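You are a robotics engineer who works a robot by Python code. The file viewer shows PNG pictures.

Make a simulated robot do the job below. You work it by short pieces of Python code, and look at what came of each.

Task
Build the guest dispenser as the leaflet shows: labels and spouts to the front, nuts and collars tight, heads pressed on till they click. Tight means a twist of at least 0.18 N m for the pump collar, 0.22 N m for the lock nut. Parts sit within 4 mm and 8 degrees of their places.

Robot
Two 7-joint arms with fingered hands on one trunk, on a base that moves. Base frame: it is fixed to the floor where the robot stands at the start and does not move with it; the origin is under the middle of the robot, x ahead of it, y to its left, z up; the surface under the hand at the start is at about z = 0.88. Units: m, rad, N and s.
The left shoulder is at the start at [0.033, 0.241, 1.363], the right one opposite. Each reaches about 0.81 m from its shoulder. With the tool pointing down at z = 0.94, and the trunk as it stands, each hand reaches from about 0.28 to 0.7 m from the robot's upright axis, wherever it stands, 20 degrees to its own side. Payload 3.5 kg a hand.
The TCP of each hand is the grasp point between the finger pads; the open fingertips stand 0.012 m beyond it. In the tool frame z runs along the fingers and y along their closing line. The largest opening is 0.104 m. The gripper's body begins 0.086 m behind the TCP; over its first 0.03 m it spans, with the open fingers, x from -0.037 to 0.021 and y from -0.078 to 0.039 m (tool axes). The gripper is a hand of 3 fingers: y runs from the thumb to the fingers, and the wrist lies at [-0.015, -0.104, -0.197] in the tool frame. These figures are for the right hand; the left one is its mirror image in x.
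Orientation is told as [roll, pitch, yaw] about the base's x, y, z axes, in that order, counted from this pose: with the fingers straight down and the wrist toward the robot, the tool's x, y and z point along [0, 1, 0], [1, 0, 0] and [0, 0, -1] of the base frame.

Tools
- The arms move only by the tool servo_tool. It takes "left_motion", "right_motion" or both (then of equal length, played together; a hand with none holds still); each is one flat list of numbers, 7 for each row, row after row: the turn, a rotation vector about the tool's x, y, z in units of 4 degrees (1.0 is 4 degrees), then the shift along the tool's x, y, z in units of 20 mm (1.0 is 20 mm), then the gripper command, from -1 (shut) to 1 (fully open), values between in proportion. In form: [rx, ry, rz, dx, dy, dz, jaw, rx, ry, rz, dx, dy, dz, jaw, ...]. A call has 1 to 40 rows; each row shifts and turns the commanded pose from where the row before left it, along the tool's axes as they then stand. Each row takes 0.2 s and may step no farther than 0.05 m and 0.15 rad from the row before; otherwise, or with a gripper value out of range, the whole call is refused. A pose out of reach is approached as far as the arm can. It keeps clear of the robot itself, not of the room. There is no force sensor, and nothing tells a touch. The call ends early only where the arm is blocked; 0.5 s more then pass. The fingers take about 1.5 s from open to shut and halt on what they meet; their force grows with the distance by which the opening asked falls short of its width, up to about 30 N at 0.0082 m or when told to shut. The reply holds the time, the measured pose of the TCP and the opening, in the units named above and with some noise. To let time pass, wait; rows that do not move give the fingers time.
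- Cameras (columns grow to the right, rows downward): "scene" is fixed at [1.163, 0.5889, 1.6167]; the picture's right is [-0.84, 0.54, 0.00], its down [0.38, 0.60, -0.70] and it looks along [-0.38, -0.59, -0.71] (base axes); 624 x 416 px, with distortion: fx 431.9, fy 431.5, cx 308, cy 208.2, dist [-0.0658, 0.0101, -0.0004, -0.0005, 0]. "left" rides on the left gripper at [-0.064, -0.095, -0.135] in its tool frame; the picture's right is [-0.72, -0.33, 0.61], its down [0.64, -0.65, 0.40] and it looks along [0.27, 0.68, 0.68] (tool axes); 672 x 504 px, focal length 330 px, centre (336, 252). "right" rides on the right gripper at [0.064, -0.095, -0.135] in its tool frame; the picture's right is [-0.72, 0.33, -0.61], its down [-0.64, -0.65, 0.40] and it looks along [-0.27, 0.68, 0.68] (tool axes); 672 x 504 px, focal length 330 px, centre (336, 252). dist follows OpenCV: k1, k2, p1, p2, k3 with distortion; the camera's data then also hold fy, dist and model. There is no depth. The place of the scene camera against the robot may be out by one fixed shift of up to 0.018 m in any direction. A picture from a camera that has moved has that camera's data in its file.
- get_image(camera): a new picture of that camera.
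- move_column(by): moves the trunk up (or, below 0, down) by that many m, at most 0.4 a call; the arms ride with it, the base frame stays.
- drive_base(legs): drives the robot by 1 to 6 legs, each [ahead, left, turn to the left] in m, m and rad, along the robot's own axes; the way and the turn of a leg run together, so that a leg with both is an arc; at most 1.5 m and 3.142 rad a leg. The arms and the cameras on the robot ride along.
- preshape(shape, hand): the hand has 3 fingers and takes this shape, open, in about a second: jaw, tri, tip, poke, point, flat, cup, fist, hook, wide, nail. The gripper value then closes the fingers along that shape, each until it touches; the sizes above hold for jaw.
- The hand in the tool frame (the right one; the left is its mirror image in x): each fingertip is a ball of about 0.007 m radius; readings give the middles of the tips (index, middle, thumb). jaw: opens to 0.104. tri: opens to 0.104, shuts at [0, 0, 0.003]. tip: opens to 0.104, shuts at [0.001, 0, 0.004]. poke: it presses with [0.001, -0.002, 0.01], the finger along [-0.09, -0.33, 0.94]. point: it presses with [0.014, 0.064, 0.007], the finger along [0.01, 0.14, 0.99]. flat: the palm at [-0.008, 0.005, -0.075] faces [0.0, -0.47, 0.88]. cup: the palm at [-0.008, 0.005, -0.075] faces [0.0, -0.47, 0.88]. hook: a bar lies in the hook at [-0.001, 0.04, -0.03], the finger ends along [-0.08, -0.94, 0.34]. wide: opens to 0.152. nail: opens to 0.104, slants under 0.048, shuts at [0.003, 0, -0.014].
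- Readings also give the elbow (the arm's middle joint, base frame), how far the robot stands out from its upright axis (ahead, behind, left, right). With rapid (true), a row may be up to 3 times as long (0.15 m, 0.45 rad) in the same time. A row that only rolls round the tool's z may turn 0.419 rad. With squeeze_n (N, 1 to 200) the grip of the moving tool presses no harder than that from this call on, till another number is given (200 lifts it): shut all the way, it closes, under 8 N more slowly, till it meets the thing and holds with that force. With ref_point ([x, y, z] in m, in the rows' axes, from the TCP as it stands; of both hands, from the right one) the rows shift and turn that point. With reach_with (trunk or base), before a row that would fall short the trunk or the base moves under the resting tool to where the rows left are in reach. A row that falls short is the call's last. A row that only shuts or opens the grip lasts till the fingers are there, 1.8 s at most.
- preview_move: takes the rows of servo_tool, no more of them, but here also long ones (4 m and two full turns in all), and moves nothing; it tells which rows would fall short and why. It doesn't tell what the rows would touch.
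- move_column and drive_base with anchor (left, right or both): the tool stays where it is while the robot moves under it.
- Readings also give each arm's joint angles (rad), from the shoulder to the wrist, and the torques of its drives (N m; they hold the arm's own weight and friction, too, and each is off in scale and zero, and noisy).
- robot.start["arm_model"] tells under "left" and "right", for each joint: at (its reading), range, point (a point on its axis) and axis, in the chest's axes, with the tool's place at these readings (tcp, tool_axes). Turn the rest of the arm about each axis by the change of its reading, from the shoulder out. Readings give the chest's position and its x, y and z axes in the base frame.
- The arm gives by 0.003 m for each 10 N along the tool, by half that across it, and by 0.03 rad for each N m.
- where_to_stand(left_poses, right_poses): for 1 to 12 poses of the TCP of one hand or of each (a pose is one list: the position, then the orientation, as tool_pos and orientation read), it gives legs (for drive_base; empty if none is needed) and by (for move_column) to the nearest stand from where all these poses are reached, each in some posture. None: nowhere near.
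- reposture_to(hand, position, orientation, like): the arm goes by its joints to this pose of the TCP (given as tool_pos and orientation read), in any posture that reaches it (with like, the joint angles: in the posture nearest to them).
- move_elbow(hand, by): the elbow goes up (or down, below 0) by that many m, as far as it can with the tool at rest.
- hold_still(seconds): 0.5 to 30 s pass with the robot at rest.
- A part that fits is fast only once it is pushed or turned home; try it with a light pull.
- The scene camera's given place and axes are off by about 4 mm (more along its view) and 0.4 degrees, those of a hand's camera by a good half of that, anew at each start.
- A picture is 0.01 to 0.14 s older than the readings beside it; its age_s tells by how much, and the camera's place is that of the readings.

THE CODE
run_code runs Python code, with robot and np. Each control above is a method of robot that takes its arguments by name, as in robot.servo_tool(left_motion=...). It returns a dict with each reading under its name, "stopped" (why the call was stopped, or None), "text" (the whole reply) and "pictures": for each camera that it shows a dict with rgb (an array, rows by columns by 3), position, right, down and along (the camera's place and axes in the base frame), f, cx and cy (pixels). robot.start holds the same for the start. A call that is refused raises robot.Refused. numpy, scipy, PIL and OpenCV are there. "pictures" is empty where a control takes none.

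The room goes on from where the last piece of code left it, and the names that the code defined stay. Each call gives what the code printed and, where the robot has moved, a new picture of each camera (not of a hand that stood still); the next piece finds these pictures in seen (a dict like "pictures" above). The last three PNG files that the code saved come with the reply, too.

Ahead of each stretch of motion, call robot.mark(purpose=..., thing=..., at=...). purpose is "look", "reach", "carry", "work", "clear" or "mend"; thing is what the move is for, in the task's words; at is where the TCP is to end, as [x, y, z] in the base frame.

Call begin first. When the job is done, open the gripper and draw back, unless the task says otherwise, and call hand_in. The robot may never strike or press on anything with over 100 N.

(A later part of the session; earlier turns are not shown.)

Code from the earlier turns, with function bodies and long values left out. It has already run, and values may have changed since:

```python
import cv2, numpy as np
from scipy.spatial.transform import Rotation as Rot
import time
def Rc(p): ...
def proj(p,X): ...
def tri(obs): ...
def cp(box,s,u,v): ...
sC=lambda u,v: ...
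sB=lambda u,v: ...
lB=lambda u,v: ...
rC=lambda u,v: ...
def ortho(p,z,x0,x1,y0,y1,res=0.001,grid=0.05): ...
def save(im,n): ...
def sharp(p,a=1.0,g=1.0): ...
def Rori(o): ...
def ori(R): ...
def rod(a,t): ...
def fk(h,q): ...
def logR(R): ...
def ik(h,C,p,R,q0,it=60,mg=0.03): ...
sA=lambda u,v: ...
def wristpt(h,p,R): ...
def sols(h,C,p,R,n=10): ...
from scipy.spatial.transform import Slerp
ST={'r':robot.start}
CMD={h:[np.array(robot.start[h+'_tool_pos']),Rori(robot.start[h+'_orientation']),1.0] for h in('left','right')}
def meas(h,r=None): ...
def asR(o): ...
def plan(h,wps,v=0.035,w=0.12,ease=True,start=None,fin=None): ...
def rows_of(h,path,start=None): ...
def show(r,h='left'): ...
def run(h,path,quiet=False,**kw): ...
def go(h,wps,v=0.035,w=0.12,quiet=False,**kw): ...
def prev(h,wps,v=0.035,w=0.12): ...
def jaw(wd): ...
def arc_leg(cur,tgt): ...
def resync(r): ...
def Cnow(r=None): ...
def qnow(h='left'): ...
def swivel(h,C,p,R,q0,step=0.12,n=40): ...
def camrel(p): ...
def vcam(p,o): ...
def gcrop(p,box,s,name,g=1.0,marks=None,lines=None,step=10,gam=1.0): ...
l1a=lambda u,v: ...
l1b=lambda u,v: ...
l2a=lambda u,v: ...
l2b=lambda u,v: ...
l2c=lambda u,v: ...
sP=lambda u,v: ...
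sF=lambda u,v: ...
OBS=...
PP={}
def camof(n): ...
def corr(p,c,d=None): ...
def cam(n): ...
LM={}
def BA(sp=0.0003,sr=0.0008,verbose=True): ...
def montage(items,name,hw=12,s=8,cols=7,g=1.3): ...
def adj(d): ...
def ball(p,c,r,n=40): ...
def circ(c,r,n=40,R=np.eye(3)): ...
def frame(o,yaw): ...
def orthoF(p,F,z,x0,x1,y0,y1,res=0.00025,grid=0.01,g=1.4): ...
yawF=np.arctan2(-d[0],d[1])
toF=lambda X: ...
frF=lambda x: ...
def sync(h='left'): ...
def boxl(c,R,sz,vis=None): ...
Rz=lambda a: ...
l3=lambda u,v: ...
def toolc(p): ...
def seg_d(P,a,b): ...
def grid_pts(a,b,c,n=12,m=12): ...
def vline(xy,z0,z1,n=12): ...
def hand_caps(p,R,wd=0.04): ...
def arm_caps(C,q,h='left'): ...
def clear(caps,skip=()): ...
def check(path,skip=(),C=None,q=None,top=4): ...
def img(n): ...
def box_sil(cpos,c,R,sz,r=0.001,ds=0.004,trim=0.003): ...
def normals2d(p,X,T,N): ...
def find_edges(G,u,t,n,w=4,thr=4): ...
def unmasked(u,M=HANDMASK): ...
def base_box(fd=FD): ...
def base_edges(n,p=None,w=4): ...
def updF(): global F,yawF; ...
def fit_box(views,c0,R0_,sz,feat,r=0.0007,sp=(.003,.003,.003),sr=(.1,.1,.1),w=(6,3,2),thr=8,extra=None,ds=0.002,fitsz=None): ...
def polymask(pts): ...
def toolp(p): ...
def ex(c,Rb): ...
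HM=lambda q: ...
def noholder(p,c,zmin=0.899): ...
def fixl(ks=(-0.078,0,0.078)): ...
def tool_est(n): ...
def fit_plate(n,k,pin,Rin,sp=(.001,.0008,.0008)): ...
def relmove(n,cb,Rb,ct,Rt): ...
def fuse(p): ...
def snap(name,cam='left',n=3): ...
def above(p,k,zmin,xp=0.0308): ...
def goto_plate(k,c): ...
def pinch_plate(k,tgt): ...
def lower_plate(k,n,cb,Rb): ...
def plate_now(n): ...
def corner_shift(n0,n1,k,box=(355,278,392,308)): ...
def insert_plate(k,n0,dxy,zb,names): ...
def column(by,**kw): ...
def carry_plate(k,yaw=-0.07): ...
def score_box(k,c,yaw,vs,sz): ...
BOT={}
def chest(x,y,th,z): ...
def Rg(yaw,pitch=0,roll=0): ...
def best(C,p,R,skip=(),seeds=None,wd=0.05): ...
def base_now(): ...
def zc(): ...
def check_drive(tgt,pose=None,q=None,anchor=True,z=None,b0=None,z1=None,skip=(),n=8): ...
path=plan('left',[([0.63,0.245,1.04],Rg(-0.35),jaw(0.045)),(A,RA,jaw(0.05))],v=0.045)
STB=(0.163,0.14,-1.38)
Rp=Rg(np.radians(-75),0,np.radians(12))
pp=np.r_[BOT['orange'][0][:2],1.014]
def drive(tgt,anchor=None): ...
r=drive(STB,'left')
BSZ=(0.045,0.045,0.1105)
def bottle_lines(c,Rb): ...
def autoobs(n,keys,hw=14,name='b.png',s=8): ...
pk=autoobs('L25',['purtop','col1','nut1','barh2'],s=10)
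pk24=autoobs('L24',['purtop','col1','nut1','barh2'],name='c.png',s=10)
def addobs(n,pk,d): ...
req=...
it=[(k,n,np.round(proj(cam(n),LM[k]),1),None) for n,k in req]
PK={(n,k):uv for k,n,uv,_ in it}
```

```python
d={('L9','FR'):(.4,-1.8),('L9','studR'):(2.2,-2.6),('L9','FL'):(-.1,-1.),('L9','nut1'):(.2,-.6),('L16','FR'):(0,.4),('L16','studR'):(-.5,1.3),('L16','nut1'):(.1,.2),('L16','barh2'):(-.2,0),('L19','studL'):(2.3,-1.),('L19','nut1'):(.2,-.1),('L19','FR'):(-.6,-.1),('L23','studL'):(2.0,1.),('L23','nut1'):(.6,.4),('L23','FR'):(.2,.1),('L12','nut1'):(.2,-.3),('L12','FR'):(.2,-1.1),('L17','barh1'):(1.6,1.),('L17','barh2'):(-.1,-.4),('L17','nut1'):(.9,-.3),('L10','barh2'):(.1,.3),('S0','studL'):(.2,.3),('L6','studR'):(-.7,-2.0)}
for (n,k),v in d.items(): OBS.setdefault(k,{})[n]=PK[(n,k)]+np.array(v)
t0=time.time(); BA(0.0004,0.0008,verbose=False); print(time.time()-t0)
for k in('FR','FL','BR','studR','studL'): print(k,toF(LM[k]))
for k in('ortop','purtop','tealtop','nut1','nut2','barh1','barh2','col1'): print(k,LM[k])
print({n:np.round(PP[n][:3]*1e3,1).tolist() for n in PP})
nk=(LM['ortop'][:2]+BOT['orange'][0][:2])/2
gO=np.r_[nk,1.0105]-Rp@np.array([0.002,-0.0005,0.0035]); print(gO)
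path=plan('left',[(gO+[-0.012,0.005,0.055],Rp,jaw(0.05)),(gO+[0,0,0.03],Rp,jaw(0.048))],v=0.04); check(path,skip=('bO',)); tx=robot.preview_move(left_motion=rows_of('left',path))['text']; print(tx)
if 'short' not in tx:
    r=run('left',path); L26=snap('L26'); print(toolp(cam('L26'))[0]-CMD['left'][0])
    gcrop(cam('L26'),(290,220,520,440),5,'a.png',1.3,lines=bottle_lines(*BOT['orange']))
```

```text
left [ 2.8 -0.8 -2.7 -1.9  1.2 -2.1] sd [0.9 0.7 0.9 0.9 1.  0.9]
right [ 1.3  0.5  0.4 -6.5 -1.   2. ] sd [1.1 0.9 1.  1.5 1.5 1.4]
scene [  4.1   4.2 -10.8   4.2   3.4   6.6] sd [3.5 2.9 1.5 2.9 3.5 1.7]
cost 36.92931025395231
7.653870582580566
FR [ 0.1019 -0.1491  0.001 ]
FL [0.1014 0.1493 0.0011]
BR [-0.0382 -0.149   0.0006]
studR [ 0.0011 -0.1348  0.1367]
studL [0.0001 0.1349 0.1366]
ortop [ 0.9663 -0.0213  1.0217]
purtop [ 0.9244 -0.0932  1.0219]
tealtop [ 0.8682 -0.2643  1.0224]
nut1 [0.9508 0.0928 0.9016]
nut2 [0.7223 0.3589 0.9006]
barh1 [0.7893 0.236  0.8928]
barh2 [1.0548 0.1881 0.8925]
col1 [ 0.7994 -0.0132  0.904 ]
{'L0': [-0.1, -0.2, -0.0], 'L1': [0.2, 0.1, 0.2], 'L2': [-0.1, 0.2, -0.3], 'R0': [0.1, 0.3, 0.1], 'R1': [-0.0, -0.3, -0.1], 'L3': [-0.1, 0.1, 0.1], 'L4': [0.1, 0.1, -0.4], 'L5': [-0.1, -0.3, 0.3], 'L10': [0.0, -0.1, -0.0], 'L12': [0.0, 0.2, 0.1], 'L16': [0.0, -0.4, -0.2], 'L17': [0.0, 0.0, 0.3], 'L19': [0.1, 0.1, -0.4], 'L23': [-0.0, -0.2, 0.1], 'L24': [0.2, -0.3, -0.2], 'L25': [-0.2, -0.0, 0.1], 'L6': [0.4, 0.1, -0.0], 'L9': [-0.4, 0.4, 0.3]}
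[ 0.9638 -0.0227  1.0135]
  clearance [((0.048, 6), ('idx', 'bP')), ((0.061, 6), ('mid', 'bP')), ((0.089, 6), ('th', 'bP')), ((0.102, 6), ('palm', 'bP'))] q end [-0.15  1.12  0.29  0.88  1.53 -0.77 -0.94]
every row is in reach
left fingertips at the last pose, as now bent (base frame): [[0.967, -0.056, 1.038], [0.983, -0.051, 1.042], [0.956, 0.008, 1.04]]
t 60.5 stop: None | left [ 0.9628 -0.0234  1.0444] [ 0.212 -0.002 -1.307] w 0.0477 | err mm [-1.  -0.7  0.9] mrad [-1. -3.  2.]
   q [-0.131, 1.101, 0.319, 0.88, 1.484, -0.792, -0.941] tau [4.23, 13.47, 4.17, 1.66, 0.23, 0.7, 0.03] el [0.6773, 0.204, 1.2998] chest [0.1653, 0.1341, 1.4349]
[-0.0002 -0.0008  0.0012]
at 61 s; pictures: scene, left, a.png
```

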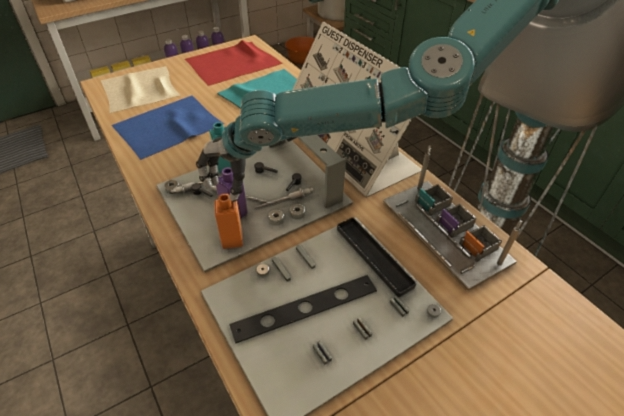

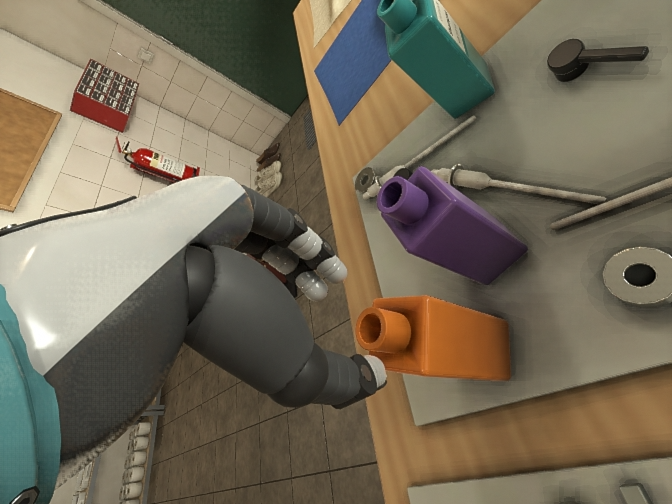

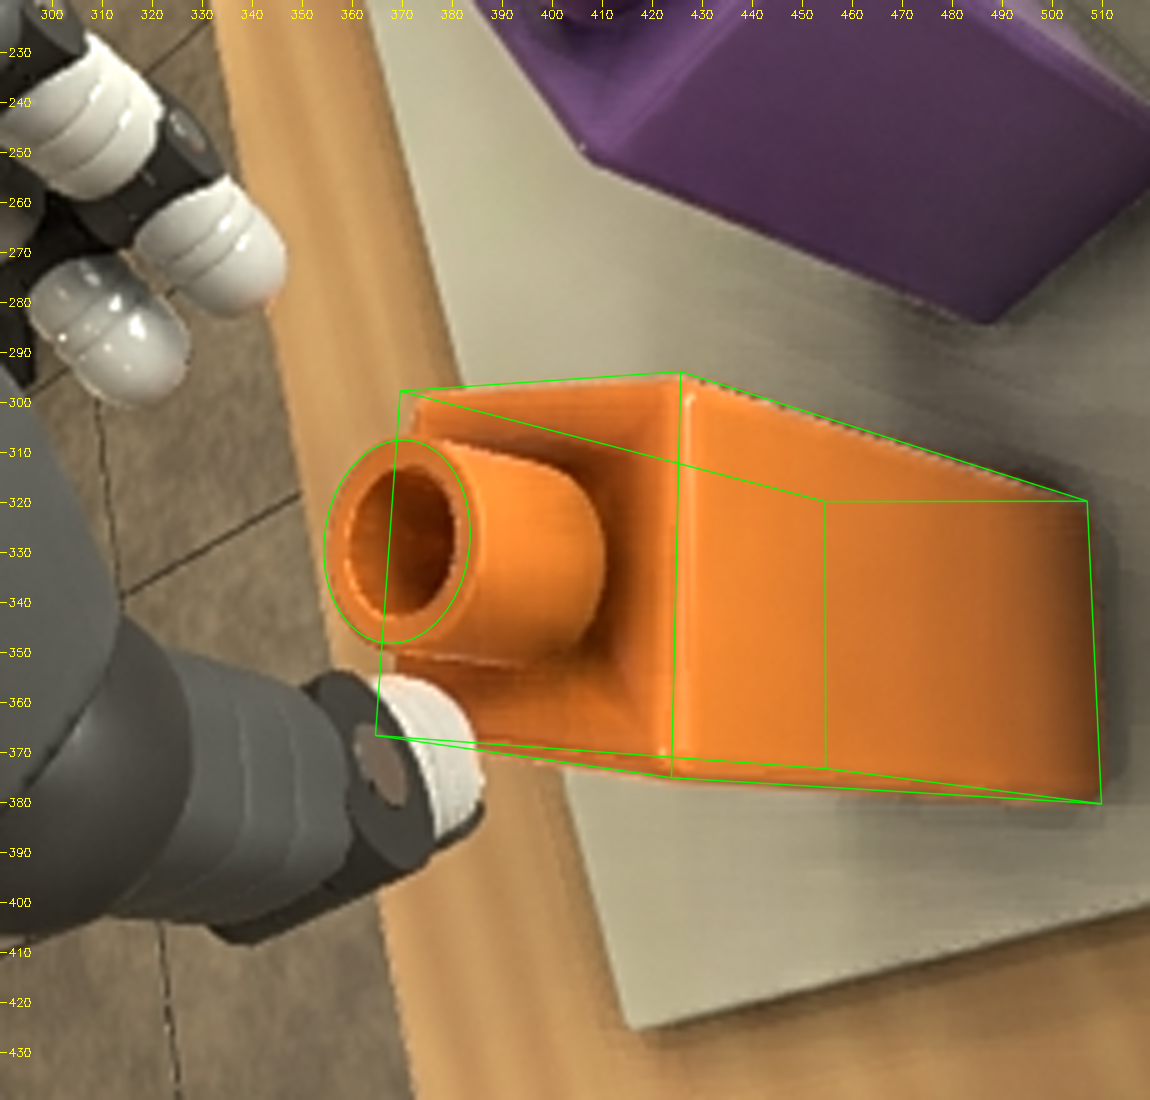

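```python
F=frame(frF([0.0007,0.0001,0.0009]),yawF); print(F[0])
def bias(n): return toolp(cam(n))[0]-CMD['left'][0]
path=plan('left',[(gO-bias('L26')+[0.0003,0.0003,-0.0005],None,jaw(0.042))],v=0.012); path.append((path[-1][0],path[-1][1],-1.0))
r=run('left',path,squeeze_n=25); print(r['left_fingertips'])
L27=snap('L27'); t,R=toolp(cam('L27')); pinB=R.T@(BOT['orange'][0]-t); RinB=R.T@BOT['orange'][1]; print(t,pinB)
gcrop(cam('L27'),(290,220,520,440),5,'a.png',1.3,lines=bottle_lines(*BOT['orange']))
```

```text
[0.5084 0.2168 0.8887]
t 62.8 stop: None | left [ 0.964  -0.0245  1.0134] [ 0.211 -0.01  -1.308] w 0.0204 | err mm [-0.3 -2.9  1.6] mrad [-9. -4.  1.]
   q [0.002, 1.04, 0.264, 0.742, 1.487, -0.77, -1.077] tau [1.39, 11.72, 2.73, 0.98, -0.2, 0.08, -0.02] el [0.6694, 0.1862, 1.2862] chest [0.1647, 0.1335, 1.4337]
[[-0.0068, 0.0198, 0.0046], [0.0106, 0.0139, 0.0041], [0.0, -0.0222, 0.0033]]
[ 0.9644 -0.0242  1.0132] [-0.0123 -0.0026  0.0685]
at 63 s; pictures: scene, left, a.png
```

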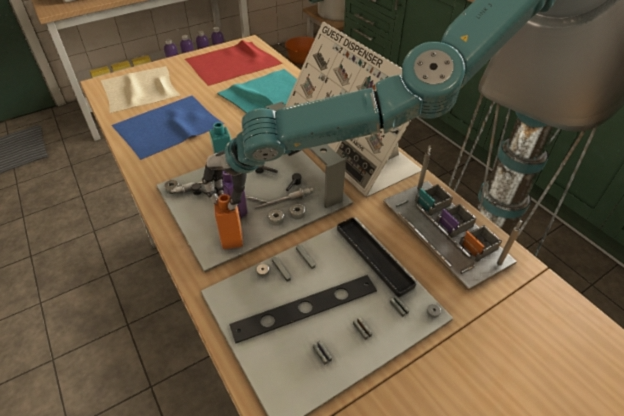

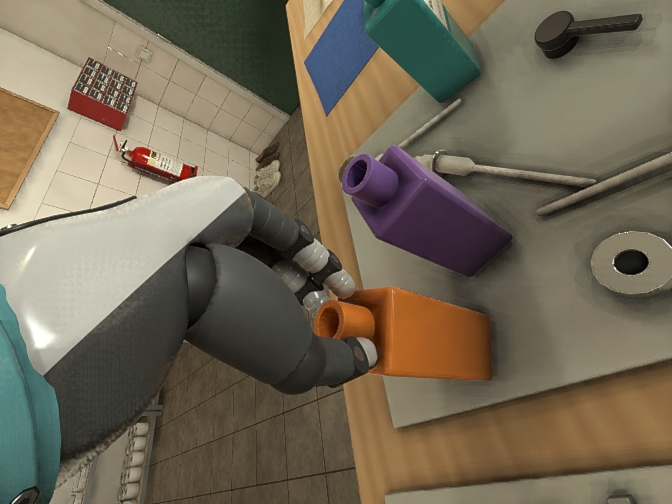

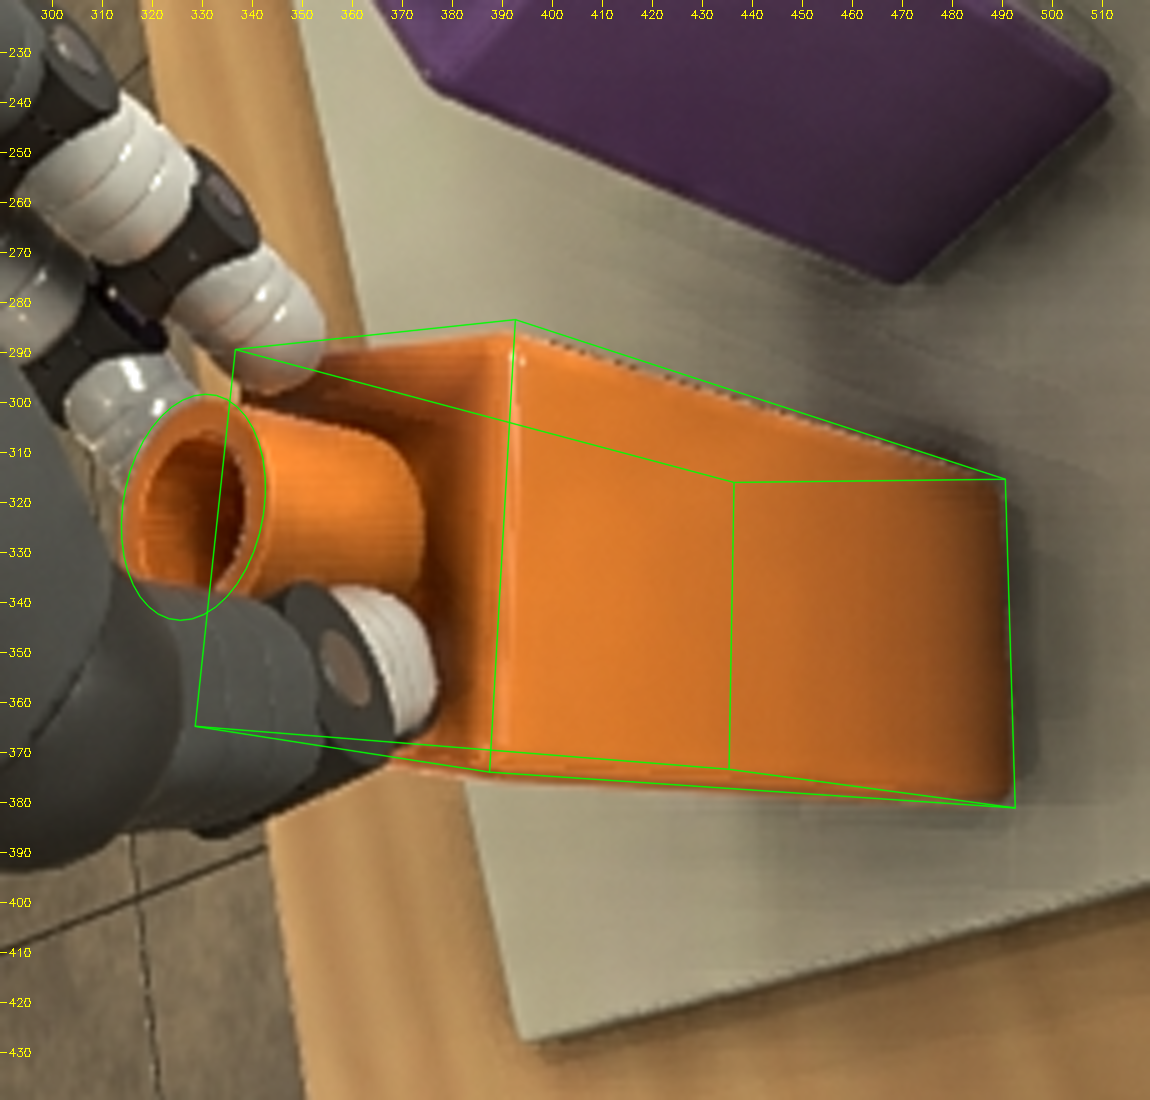

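```python
p,R,_=CMD['left']; p2=p+np.array([0,0.0008,0.0045])
robot.mark(purpose='mend',thing='orange bottle',at=list(p2))
r=run('left',[(p,R,jaw(0.036)),(p2,R,jaw(0.036)),(p2,R,jaw(0.036)),(p2,R,-1.0)],squeeze_n=25); print(r['left_fingertips'])
L28=snap('L28'); t,R=toolp(cam('L28')); pinB=R.T@(BOT['orange'][0]-t); RinB=R.T@BOT['orange'][1]; print(t,pinB)
gcrop(cam('L28'),(290,220,520,440),5,'a.png',1.3,lines=bottle_lines(*BOT['orange']))
```

```text
t 65.3 stop: None | left [ 0.964  -0.022   1.0163] [ 0.211  0.    -1.305] w 0.0167 | err mm [-0.3 -1.2 -0. ] mrad [ 0. -2.  4.]
   q [-0.031, 1.047, 0.274, 0.771, 1.482, -0.773, -1.047] tau [4.28, 13.62, 4.06, 2.08, 0.4, 0.58, 0.07] el [0.6714, 0.1922, 1.2862] chest [0.1652, 0.135, 1.4332]
[[-0.0059, 0.0122, 0.0023], [0.0108, 0.0154, 0.0044], [-0.0009, -0.0168, 0.002]]
[ 0.9633 -0.022   1.0158] [-0.0123  0.0005  0.0711]
at 65 s; pictures: scene, left, a.png
```

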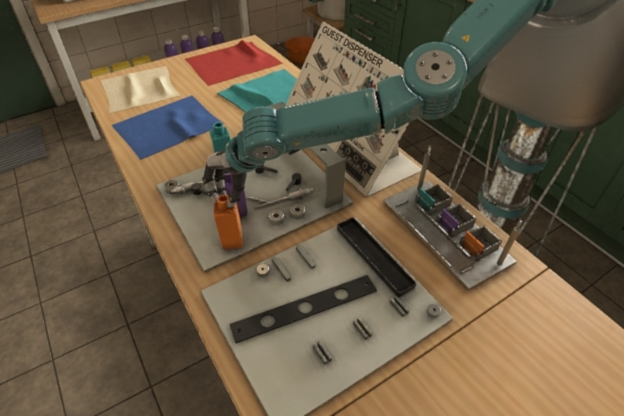

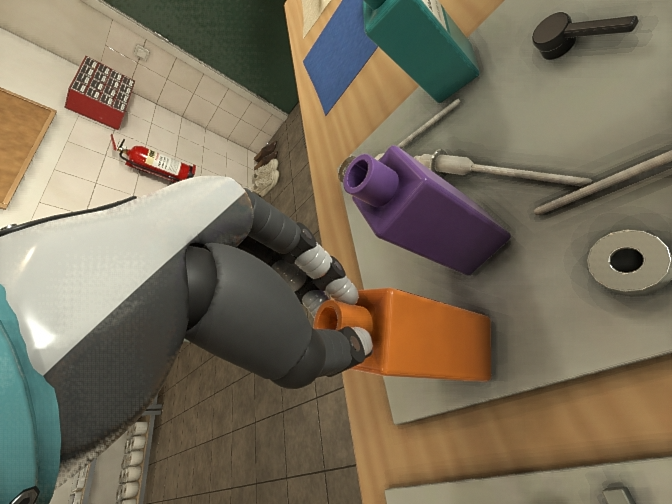

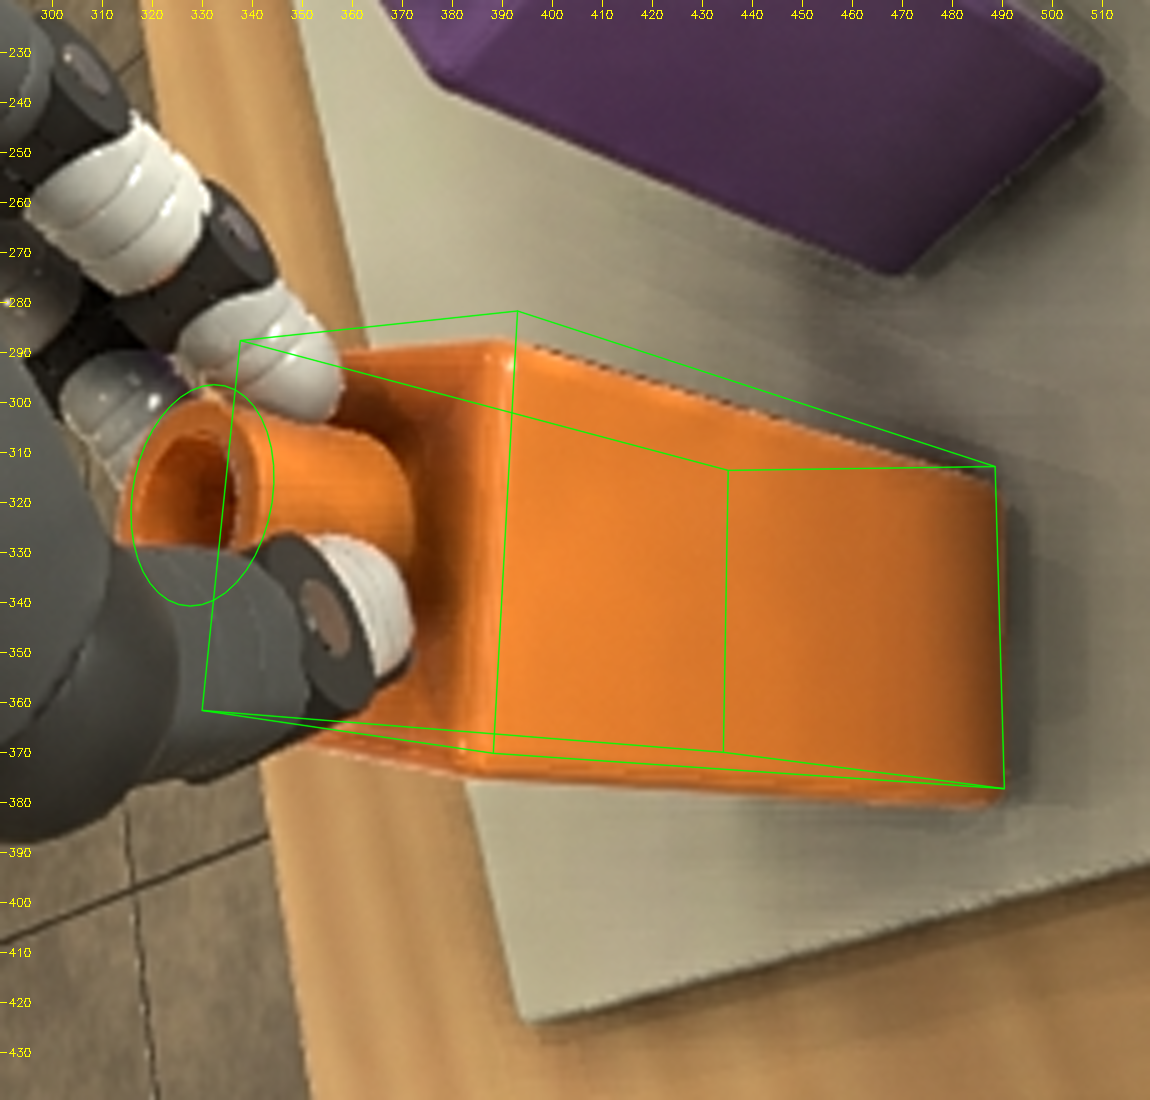

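```python
robot.mark(purpose='carry',thing='orange bottle',at=list(frF([0,.078,.128])))
r=column(0.17); print(r['left_fingertips'])
L29=snap('L29')
NECKM=polymask([[[270,270],[345,270],[362,290],[378,325],[380,360],[360,378],[270,400]]])
def fit_bottle(n,k,pin,Rin,sn=None,sp=(.004,.004,.0015),sr=(.05,.05,.1),w=(8,4,2)):
    c_=cam(n); t,R=toolp(c_); views=[(n,c_,NECKM)]+([(sn,cam(sn),None)] if sn else [])
    cb,Rb,qs=fit_box(views,t+R@pin,R@Rin,(0.0448,0.0448,0.1105),k,r=0.003,sp=sp,sr=sr,w=w,ds=0.003,thr=10)
    print(' bottle bottom in F',toF(cb-0.0553*Rb[:,2]),np.round(np.degrees(logR(F[1].T@Rb)),1),'neck in tool',R.T@(cb+0.068*Rb[:,2]-t))
    return R.T@(cb-t),R.T@Rb,cb,Rb,qs
RinB=RinB@Rz(-np.pi/2)    # x axis = label normal
pinB,RinB,cb,Rb,qs=fit_bottle('L29','orange',pinB+[0.001,-0.002,0],RinB)
gcrop(cam('L29'),(290,220,520,440),5,'a.png',1.3,lines=bottle_lines(cb,Rb),marks=qs[0])
def obj_pose(pin,Rin,ct,Rt): R=Rt@Rin.T; return ct-R@pin,R
ph,Rh=obj_pose(pinB,RinB,frF([0.0,.078,.0553+.055]),F[1]); print(ph,ori(Rh))
p0,R0_=CMD['left'][:2]; Rm=Slerp([0,1],Rot.from_matrix([R0_,Rh]))
path=plan('left',[([0.80,0.17,1.165],Rm(0.4).as_matrix()),(ph+[0.07,-0.01,0.04],Rm(0.92).as_matrix()),(ph,Rh)],v=0.04,w=0.11)
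check(path,skip=('bO',)); print(len(path),robot.preview_move(left_motion=rows_of('left',path))['text'])
```

```text
t 67.9 stop: None | left [ 0.9641 -0.0215  1.1855] [ 0.211  0.    -1.305] w 0.0123 | err mm [-0.2 -0.7 -0.8] mrad [ 0. -2.  4.]
   q [0.068, 0.955, 0.456, 0.737, 1.236, -0.878, -1.093] tau [4.13, 14.3, 3.36, 3.64, 0.43, 0.52, 0.13] el [0.6596, 0.1785, 1.443] chest [0.1642, 0.1381, 1.6039]
   chest axes [[0.1936, -0.9811, -0.0009], [0.9811, 0.1936, -0.0001], [0.0003, -0.0009, 1.0]] right [-0.0975, -0.3797, 1.4388]
[[-0.0053, 0.0087, 0.0031], [0.0128, 0.0142, 0.0044], [0.0008, -0.0147, 0.0011]]
fit n [93] mad 0.1 dx mm [-2.9  2.2  2.1] drot deg [0.3 1.1 0.9] sd [0.2 0.2 0.4] [0.2 0.1 0.5] size [ 44.8  44.8 110.5]
 bottle bottom in F [ 0.4789 -0.1992  0.1725] [   1.4    0.2 -108. ] neck in tool [ 0.0055 -0.0017  0.0031]
[0.5188 0.2905 1.069 ] [ 0.191  -0.0105  0.5799]
  clearance [((0.075, 19), ('mid', 'postL')), ((0.082, 19), ('idx', 'postL')), ((0.085, 19), ('th', 'postL')), ((0.123, 19), ('cam', 'leaflet'))] q end [-0.97 -0.37  0.45  2.07 -0.55 -1.18  1.58]
19 every row is in reach
left fingertips at the last pose, as now bent (base frame): [[0.529, 0.291, 1.065], [0.523, 0.309, 1.067], [0.506, 0.282, 1.066]]
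at 68 s; pictures: scene, right, left, a.png
```

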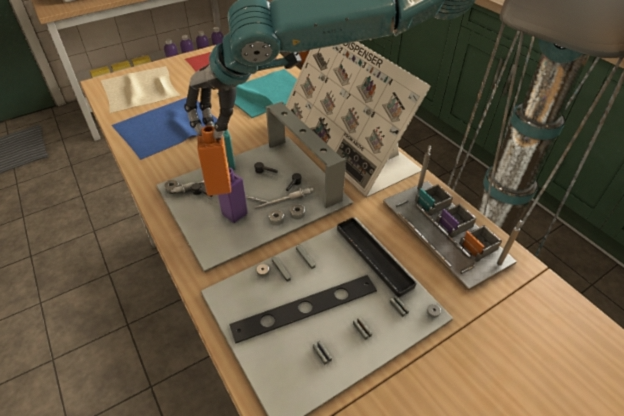

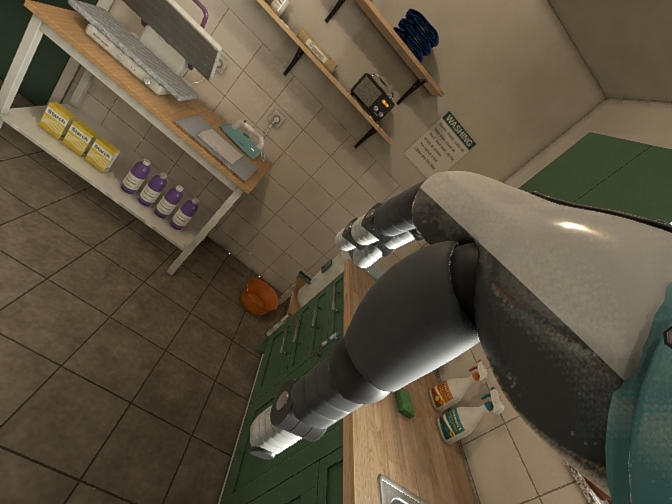

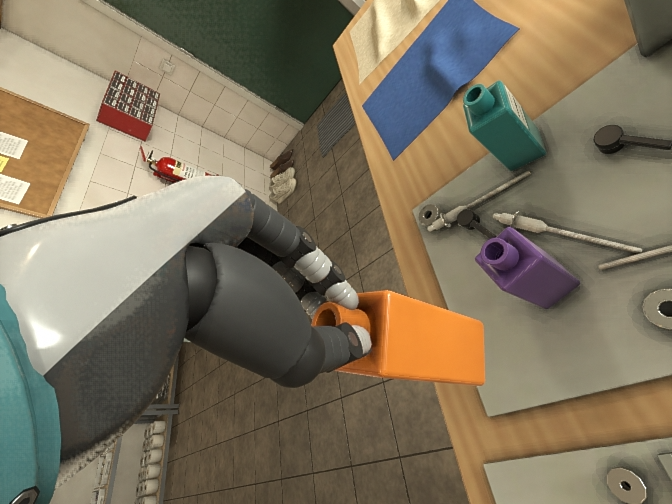

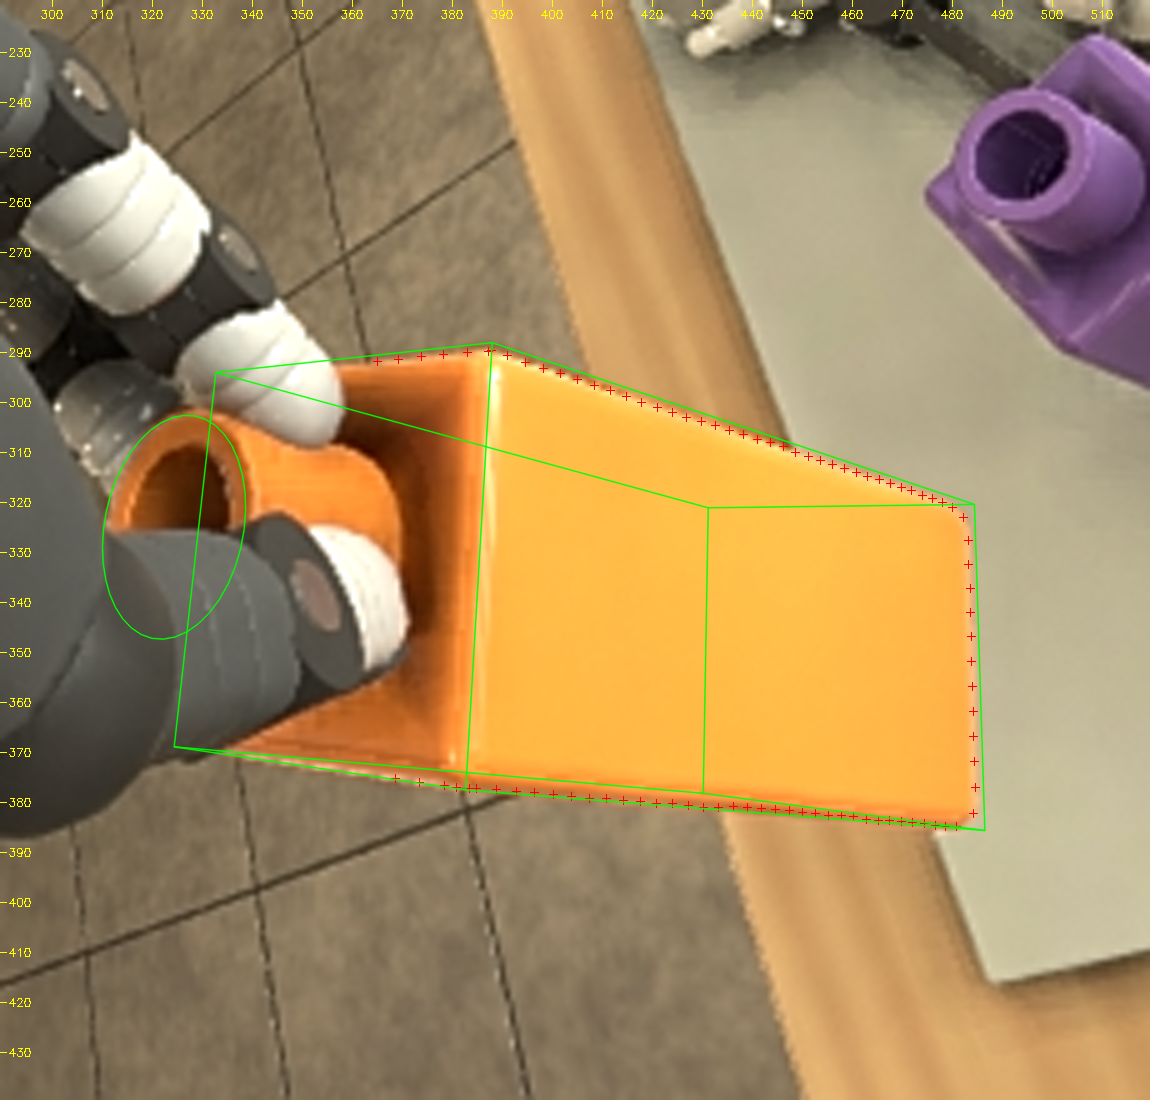

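```python
r=robot.hold_still(seconds=1.0); ST['r']=r; show(r); print(r['left_fingertips'])
L30=snap('L30'); pinB,RinB,cb,Rb,qs=fit_bottle('L30','orange',pinB,RinB,w=(3,2))
a=gcrop(cam('L29'),(290,270,410,390),7,None,1.0); b=gcrop(cam('L30'),(290,270,410,390),7,None,1.0); save(np.hstack([a,b]),'a.png')
```

```text
t 68.9 stop: None | left [ 0.9642 -0.0213  1.186 ] [ 0.211  0.    -1.305] w 0.0122 | err mm [-0.1 -0.5 -0.3] mrad [ 0. -2.  4.]
   q [0.066, 0.955, 0.456, 0.738, 1.237, -0.878, -1.093] tau [4.69, 14.04, 3.27, 3.41, 0.43, 0.58, 0.09] el [0.6596, 0.1785, 1.443] chest [0.1641, 0.1382, 1.604]
[[-0.0053, 0.0087, 0.0031], [0.0115, 0.014, 0.0039], [0.0008, -0.0147, 0.0011]]
fit n [93] mad 0.19 dx mm [-0.  -0.  -0.3] drot deg [-0.2 -0.  -0.5] sd [0.2 0.2 0.4] [0.2 0.1 0.5] size [ 44.8  44.8 110.5]
 bottle bottom in F [ 0.4789 -0.199   0.1727] [   1.3    0.3 -108.5] neck in tool [ 0.0056 -0.0016  0.0034]
at 69 s; pictures: scene, a.png
```

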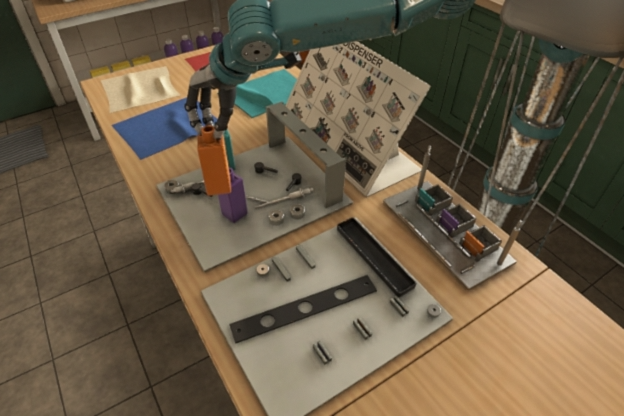

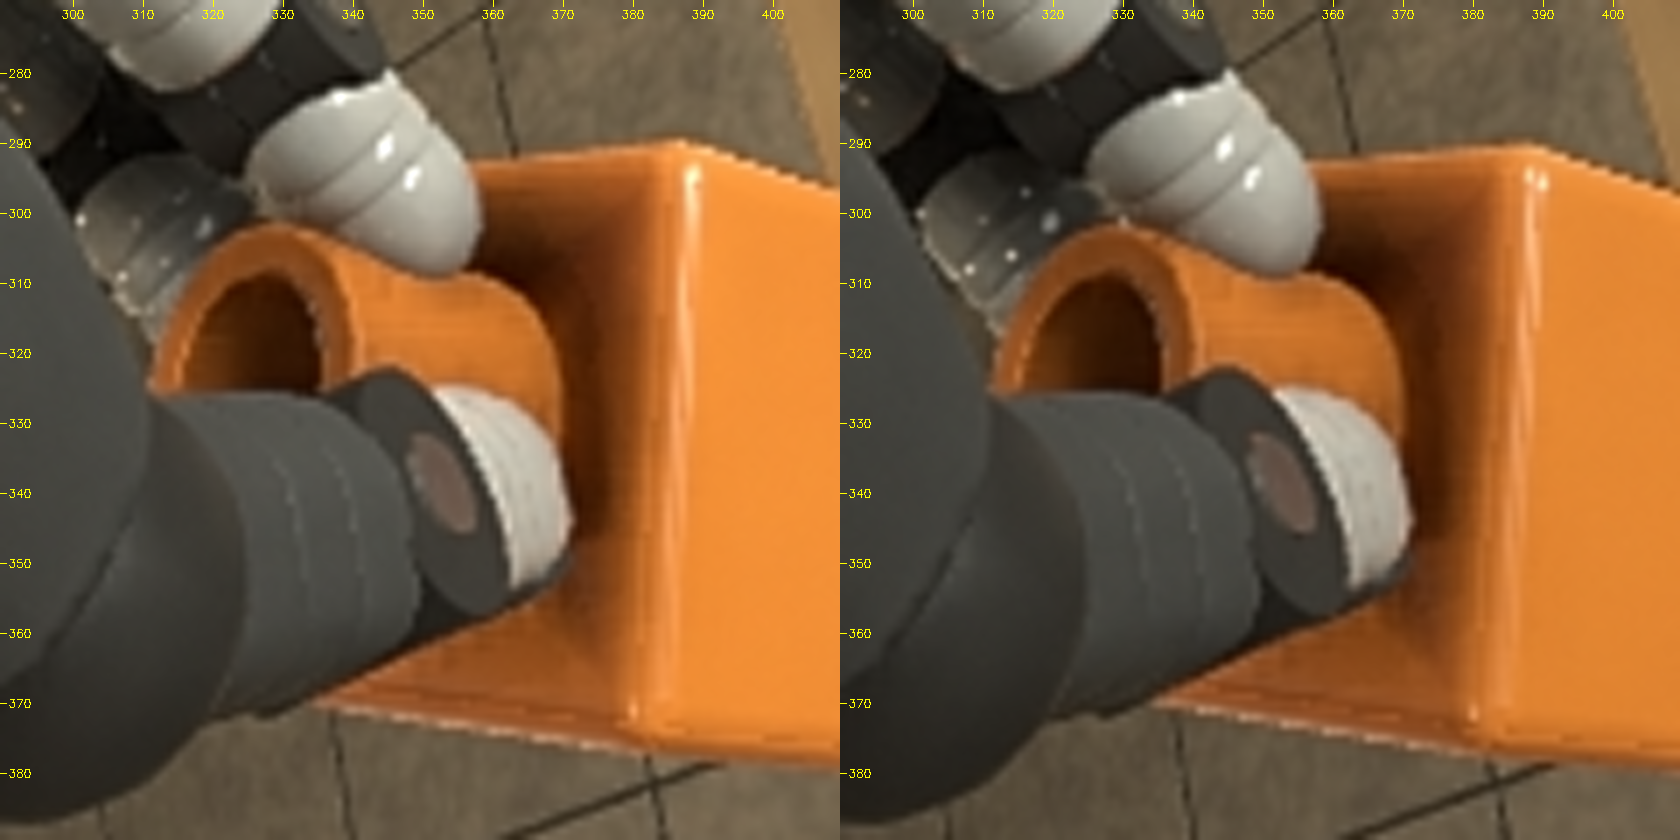

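```python
full=path+plan('left',[(ph-[0,0,0.056],Rh)],v=0.02,start=path[-1])
check(full,skip=('bO',)); tx=robot.preview_move(left_motion=rows_of('left',full))['text']; print(tx)
if 'short' not in tx:
    r=run('left',path); print(r['left_fingertips'])
    L31=snap('L31'); S31=snap('S31','scene',6); pinB,RinB,cb,Rb,qs=fit_bottle('L31','orange',pinB,RinB,'S31',w=(4,2,2))
    gcrop(cam('L31'),(290,220,620,504),4,'a.png',1.3,lines=bottle_lines(cb,Rb)+fixl(),marks=qs[0])
    gcrop(cam('S31'),(440,150,540,280),8,'b.png',1.5,lines=bottle_lines(cb,Rb)+fixl())
```

```text
clearance [((0.034, 23), ('mid', 'postL')), ((0.049, 23), ('idx', 'postL')), ((0.055, 23), ('th', 'postL')), ((0.078, 23), ('palm', 'postL'))] q end [-0.86 -0.33  0.47  1.83 -0.6  -1.08  1.67]
every row is in reach
left fingertips at the last pose, as now bent (base frame): [[0.529, 0.291, 1.009], [0.523, 0.308, 1.011], [0.506, 0.282, 1.011]]
t 73.2 stop: None | left [0.5196 0.2883 1.0673] [ 0.189 -0.015  0.577] w 0.0136 | err mm [ 0.8 -2.2 -1.7] mrad [ 1. -5. -3.]
   q [-1.023, -0.218, 0.321, 2.068, -0.518, -1.274, 1.737] tau [-6.62, 0.1, 1.78, 3.43, -0.5, -0.24, 0.04] el [0.301, 0.391, 1.4296] chest [0.164, 0.1381, 1.6038]
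[[-0.0063, 0.009, 0.0035], [0.0112, 0.0142, 0.0044], [-0.0022, -0.0146, 0.0021]]
fit n [86, 90] mad 0.3 dx mm [-1.8  2.8 -3.2] drot deg [ 2.3  2.  -1. ] sd [0.1 0.2 0.3] [0.3 0.1 0.5] size [ 44.8  44.8 110.5]
 bottle bottom in F [-0.002   0.082   0.0504] [ 2.3  1.7 -1.7] neck in tool [ 0.0047 -0.0013  0.0066]
at 73 s; pictures: scene, left, a.png, b.png
```

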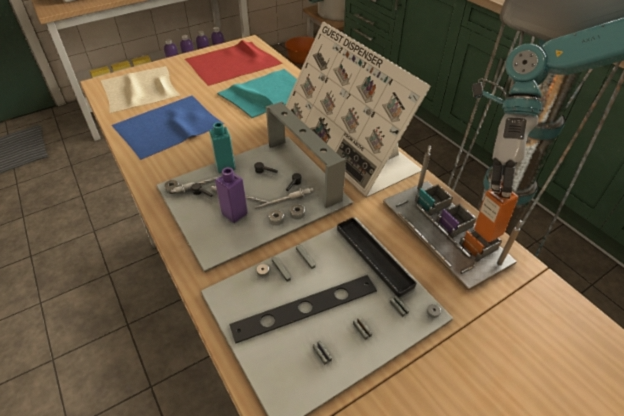

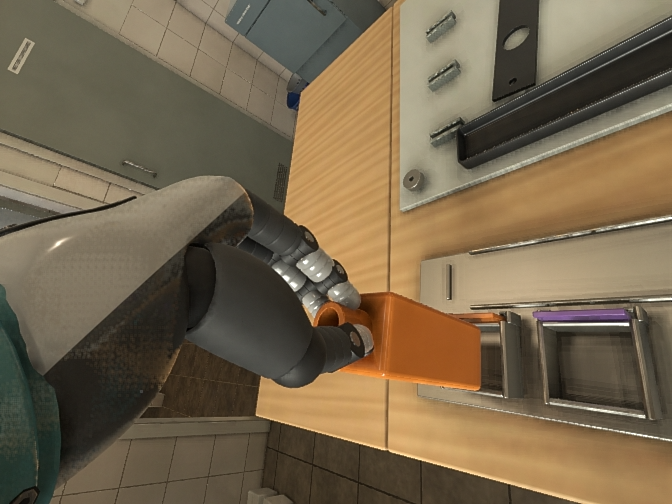

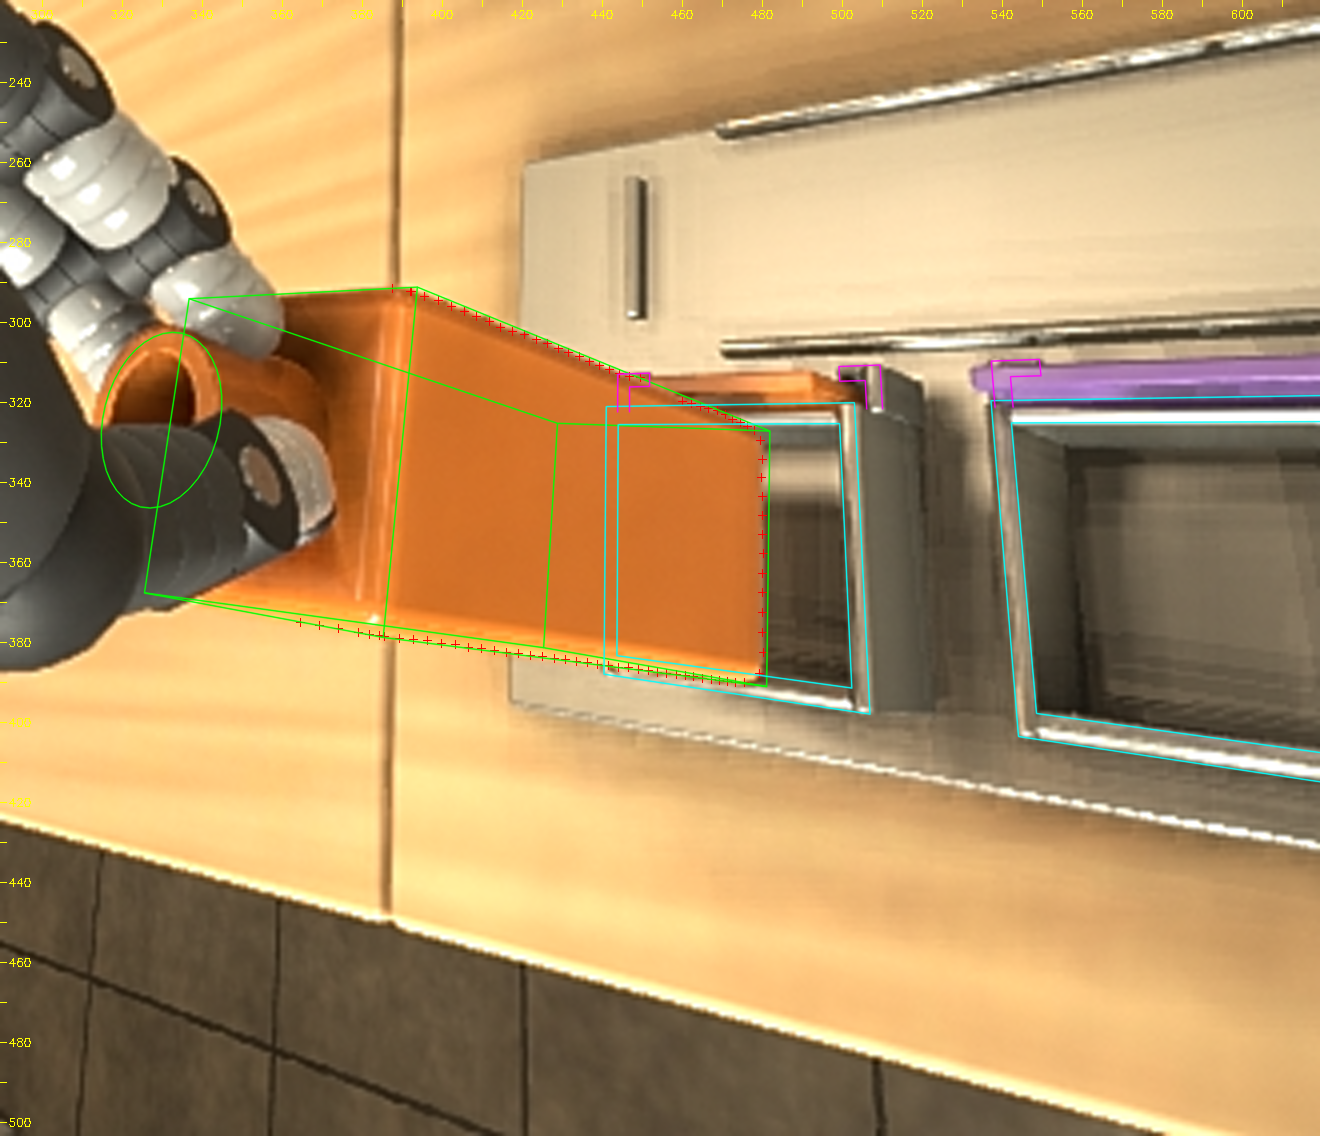

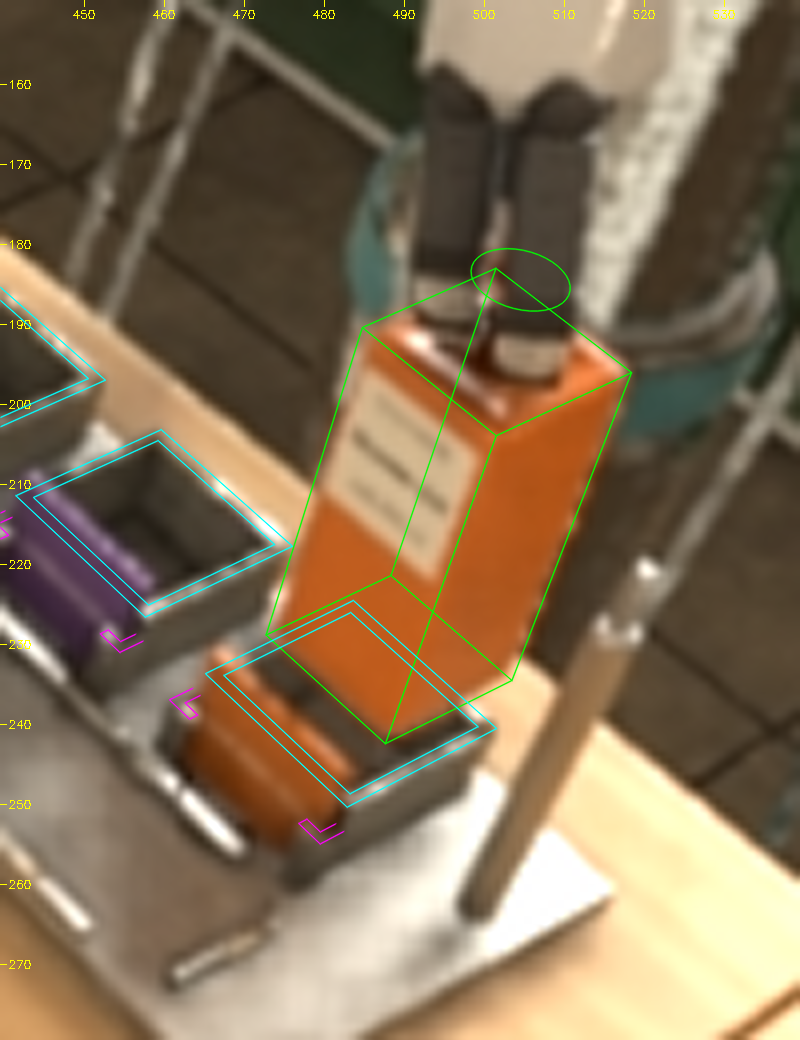

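```python
def fit_bottle(n,k,pin,Rin,neck=None,sp=(.004,.004,.003),sr=(.05,.05,.1),w=(6,3,2),sn=(.0012,.0012,.0008)):
    c_=cam(n); t,R=toolp(c_); neck=pin+0.068*Rin[:,2] if neck is None else np.array(neck)
    ex=lambda c,Rb:(R.T@(c+0.068*Rb[:,2]-t)-neck)/np.array(sn)*2
    cb,Rb,qs=fit_box([(n,c_,NECKM)],t+R@pin,R@Rin,(0.0448,0.0448,0.1105),k,r=0.003,sp=sp,sr=sr,w=w,ds=0.003,thr=10,extra=ex)
    print(' bottle bottom in F',toF(cb-0.0553*Rb[:,2]),np.round(np.degrees(logR(F[1].T@Rb)),1),'neck in tool',R.T@(cb+0.068*Rb[:,2]-t))
    return R.T@(cb-t),R.T@Rb,cb,Rb,qs
pinB,RinB,cb,Rb,qs=fit_bottle('L31','orange',pinB,RinB,neck=(0.004,-0.0016,0.0036))
def bottle_lines(c,Rb): return boxl(c,Rb,BSZ)+[circ(c+Rb[:,2]*0.078,r_,R=Rb) for r_ in(0.012,0.0084)]
gcrop(cam('L31'),(300,270,530,410),6,'a.png',1.2,lines=bottle_lines(cb,Rb)+fixl(),marks=qs[0])
gcrop(cam('S31'),(440,150,540,280),8,'b.png',1.5,lines=bottle_lines(cb,Rb)+fixl())
```

```text
fit n [86] mad 0.1 dx mm [-0.2 -1.3  2.9] drot deg [-0.1  0.   0.6] sd [0.2 0.2 0.4] [0.2 0.1 0.5] size [ 44.8  44.8 110.5]
 bottle bottom in F [-0.0022  0.0805  0.0533] [ 2.2  1.7 -1.1] neck in tool [ 0.0044 -0.0021  0.0036]
at 73 s; pictures: a.png, b.png
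```

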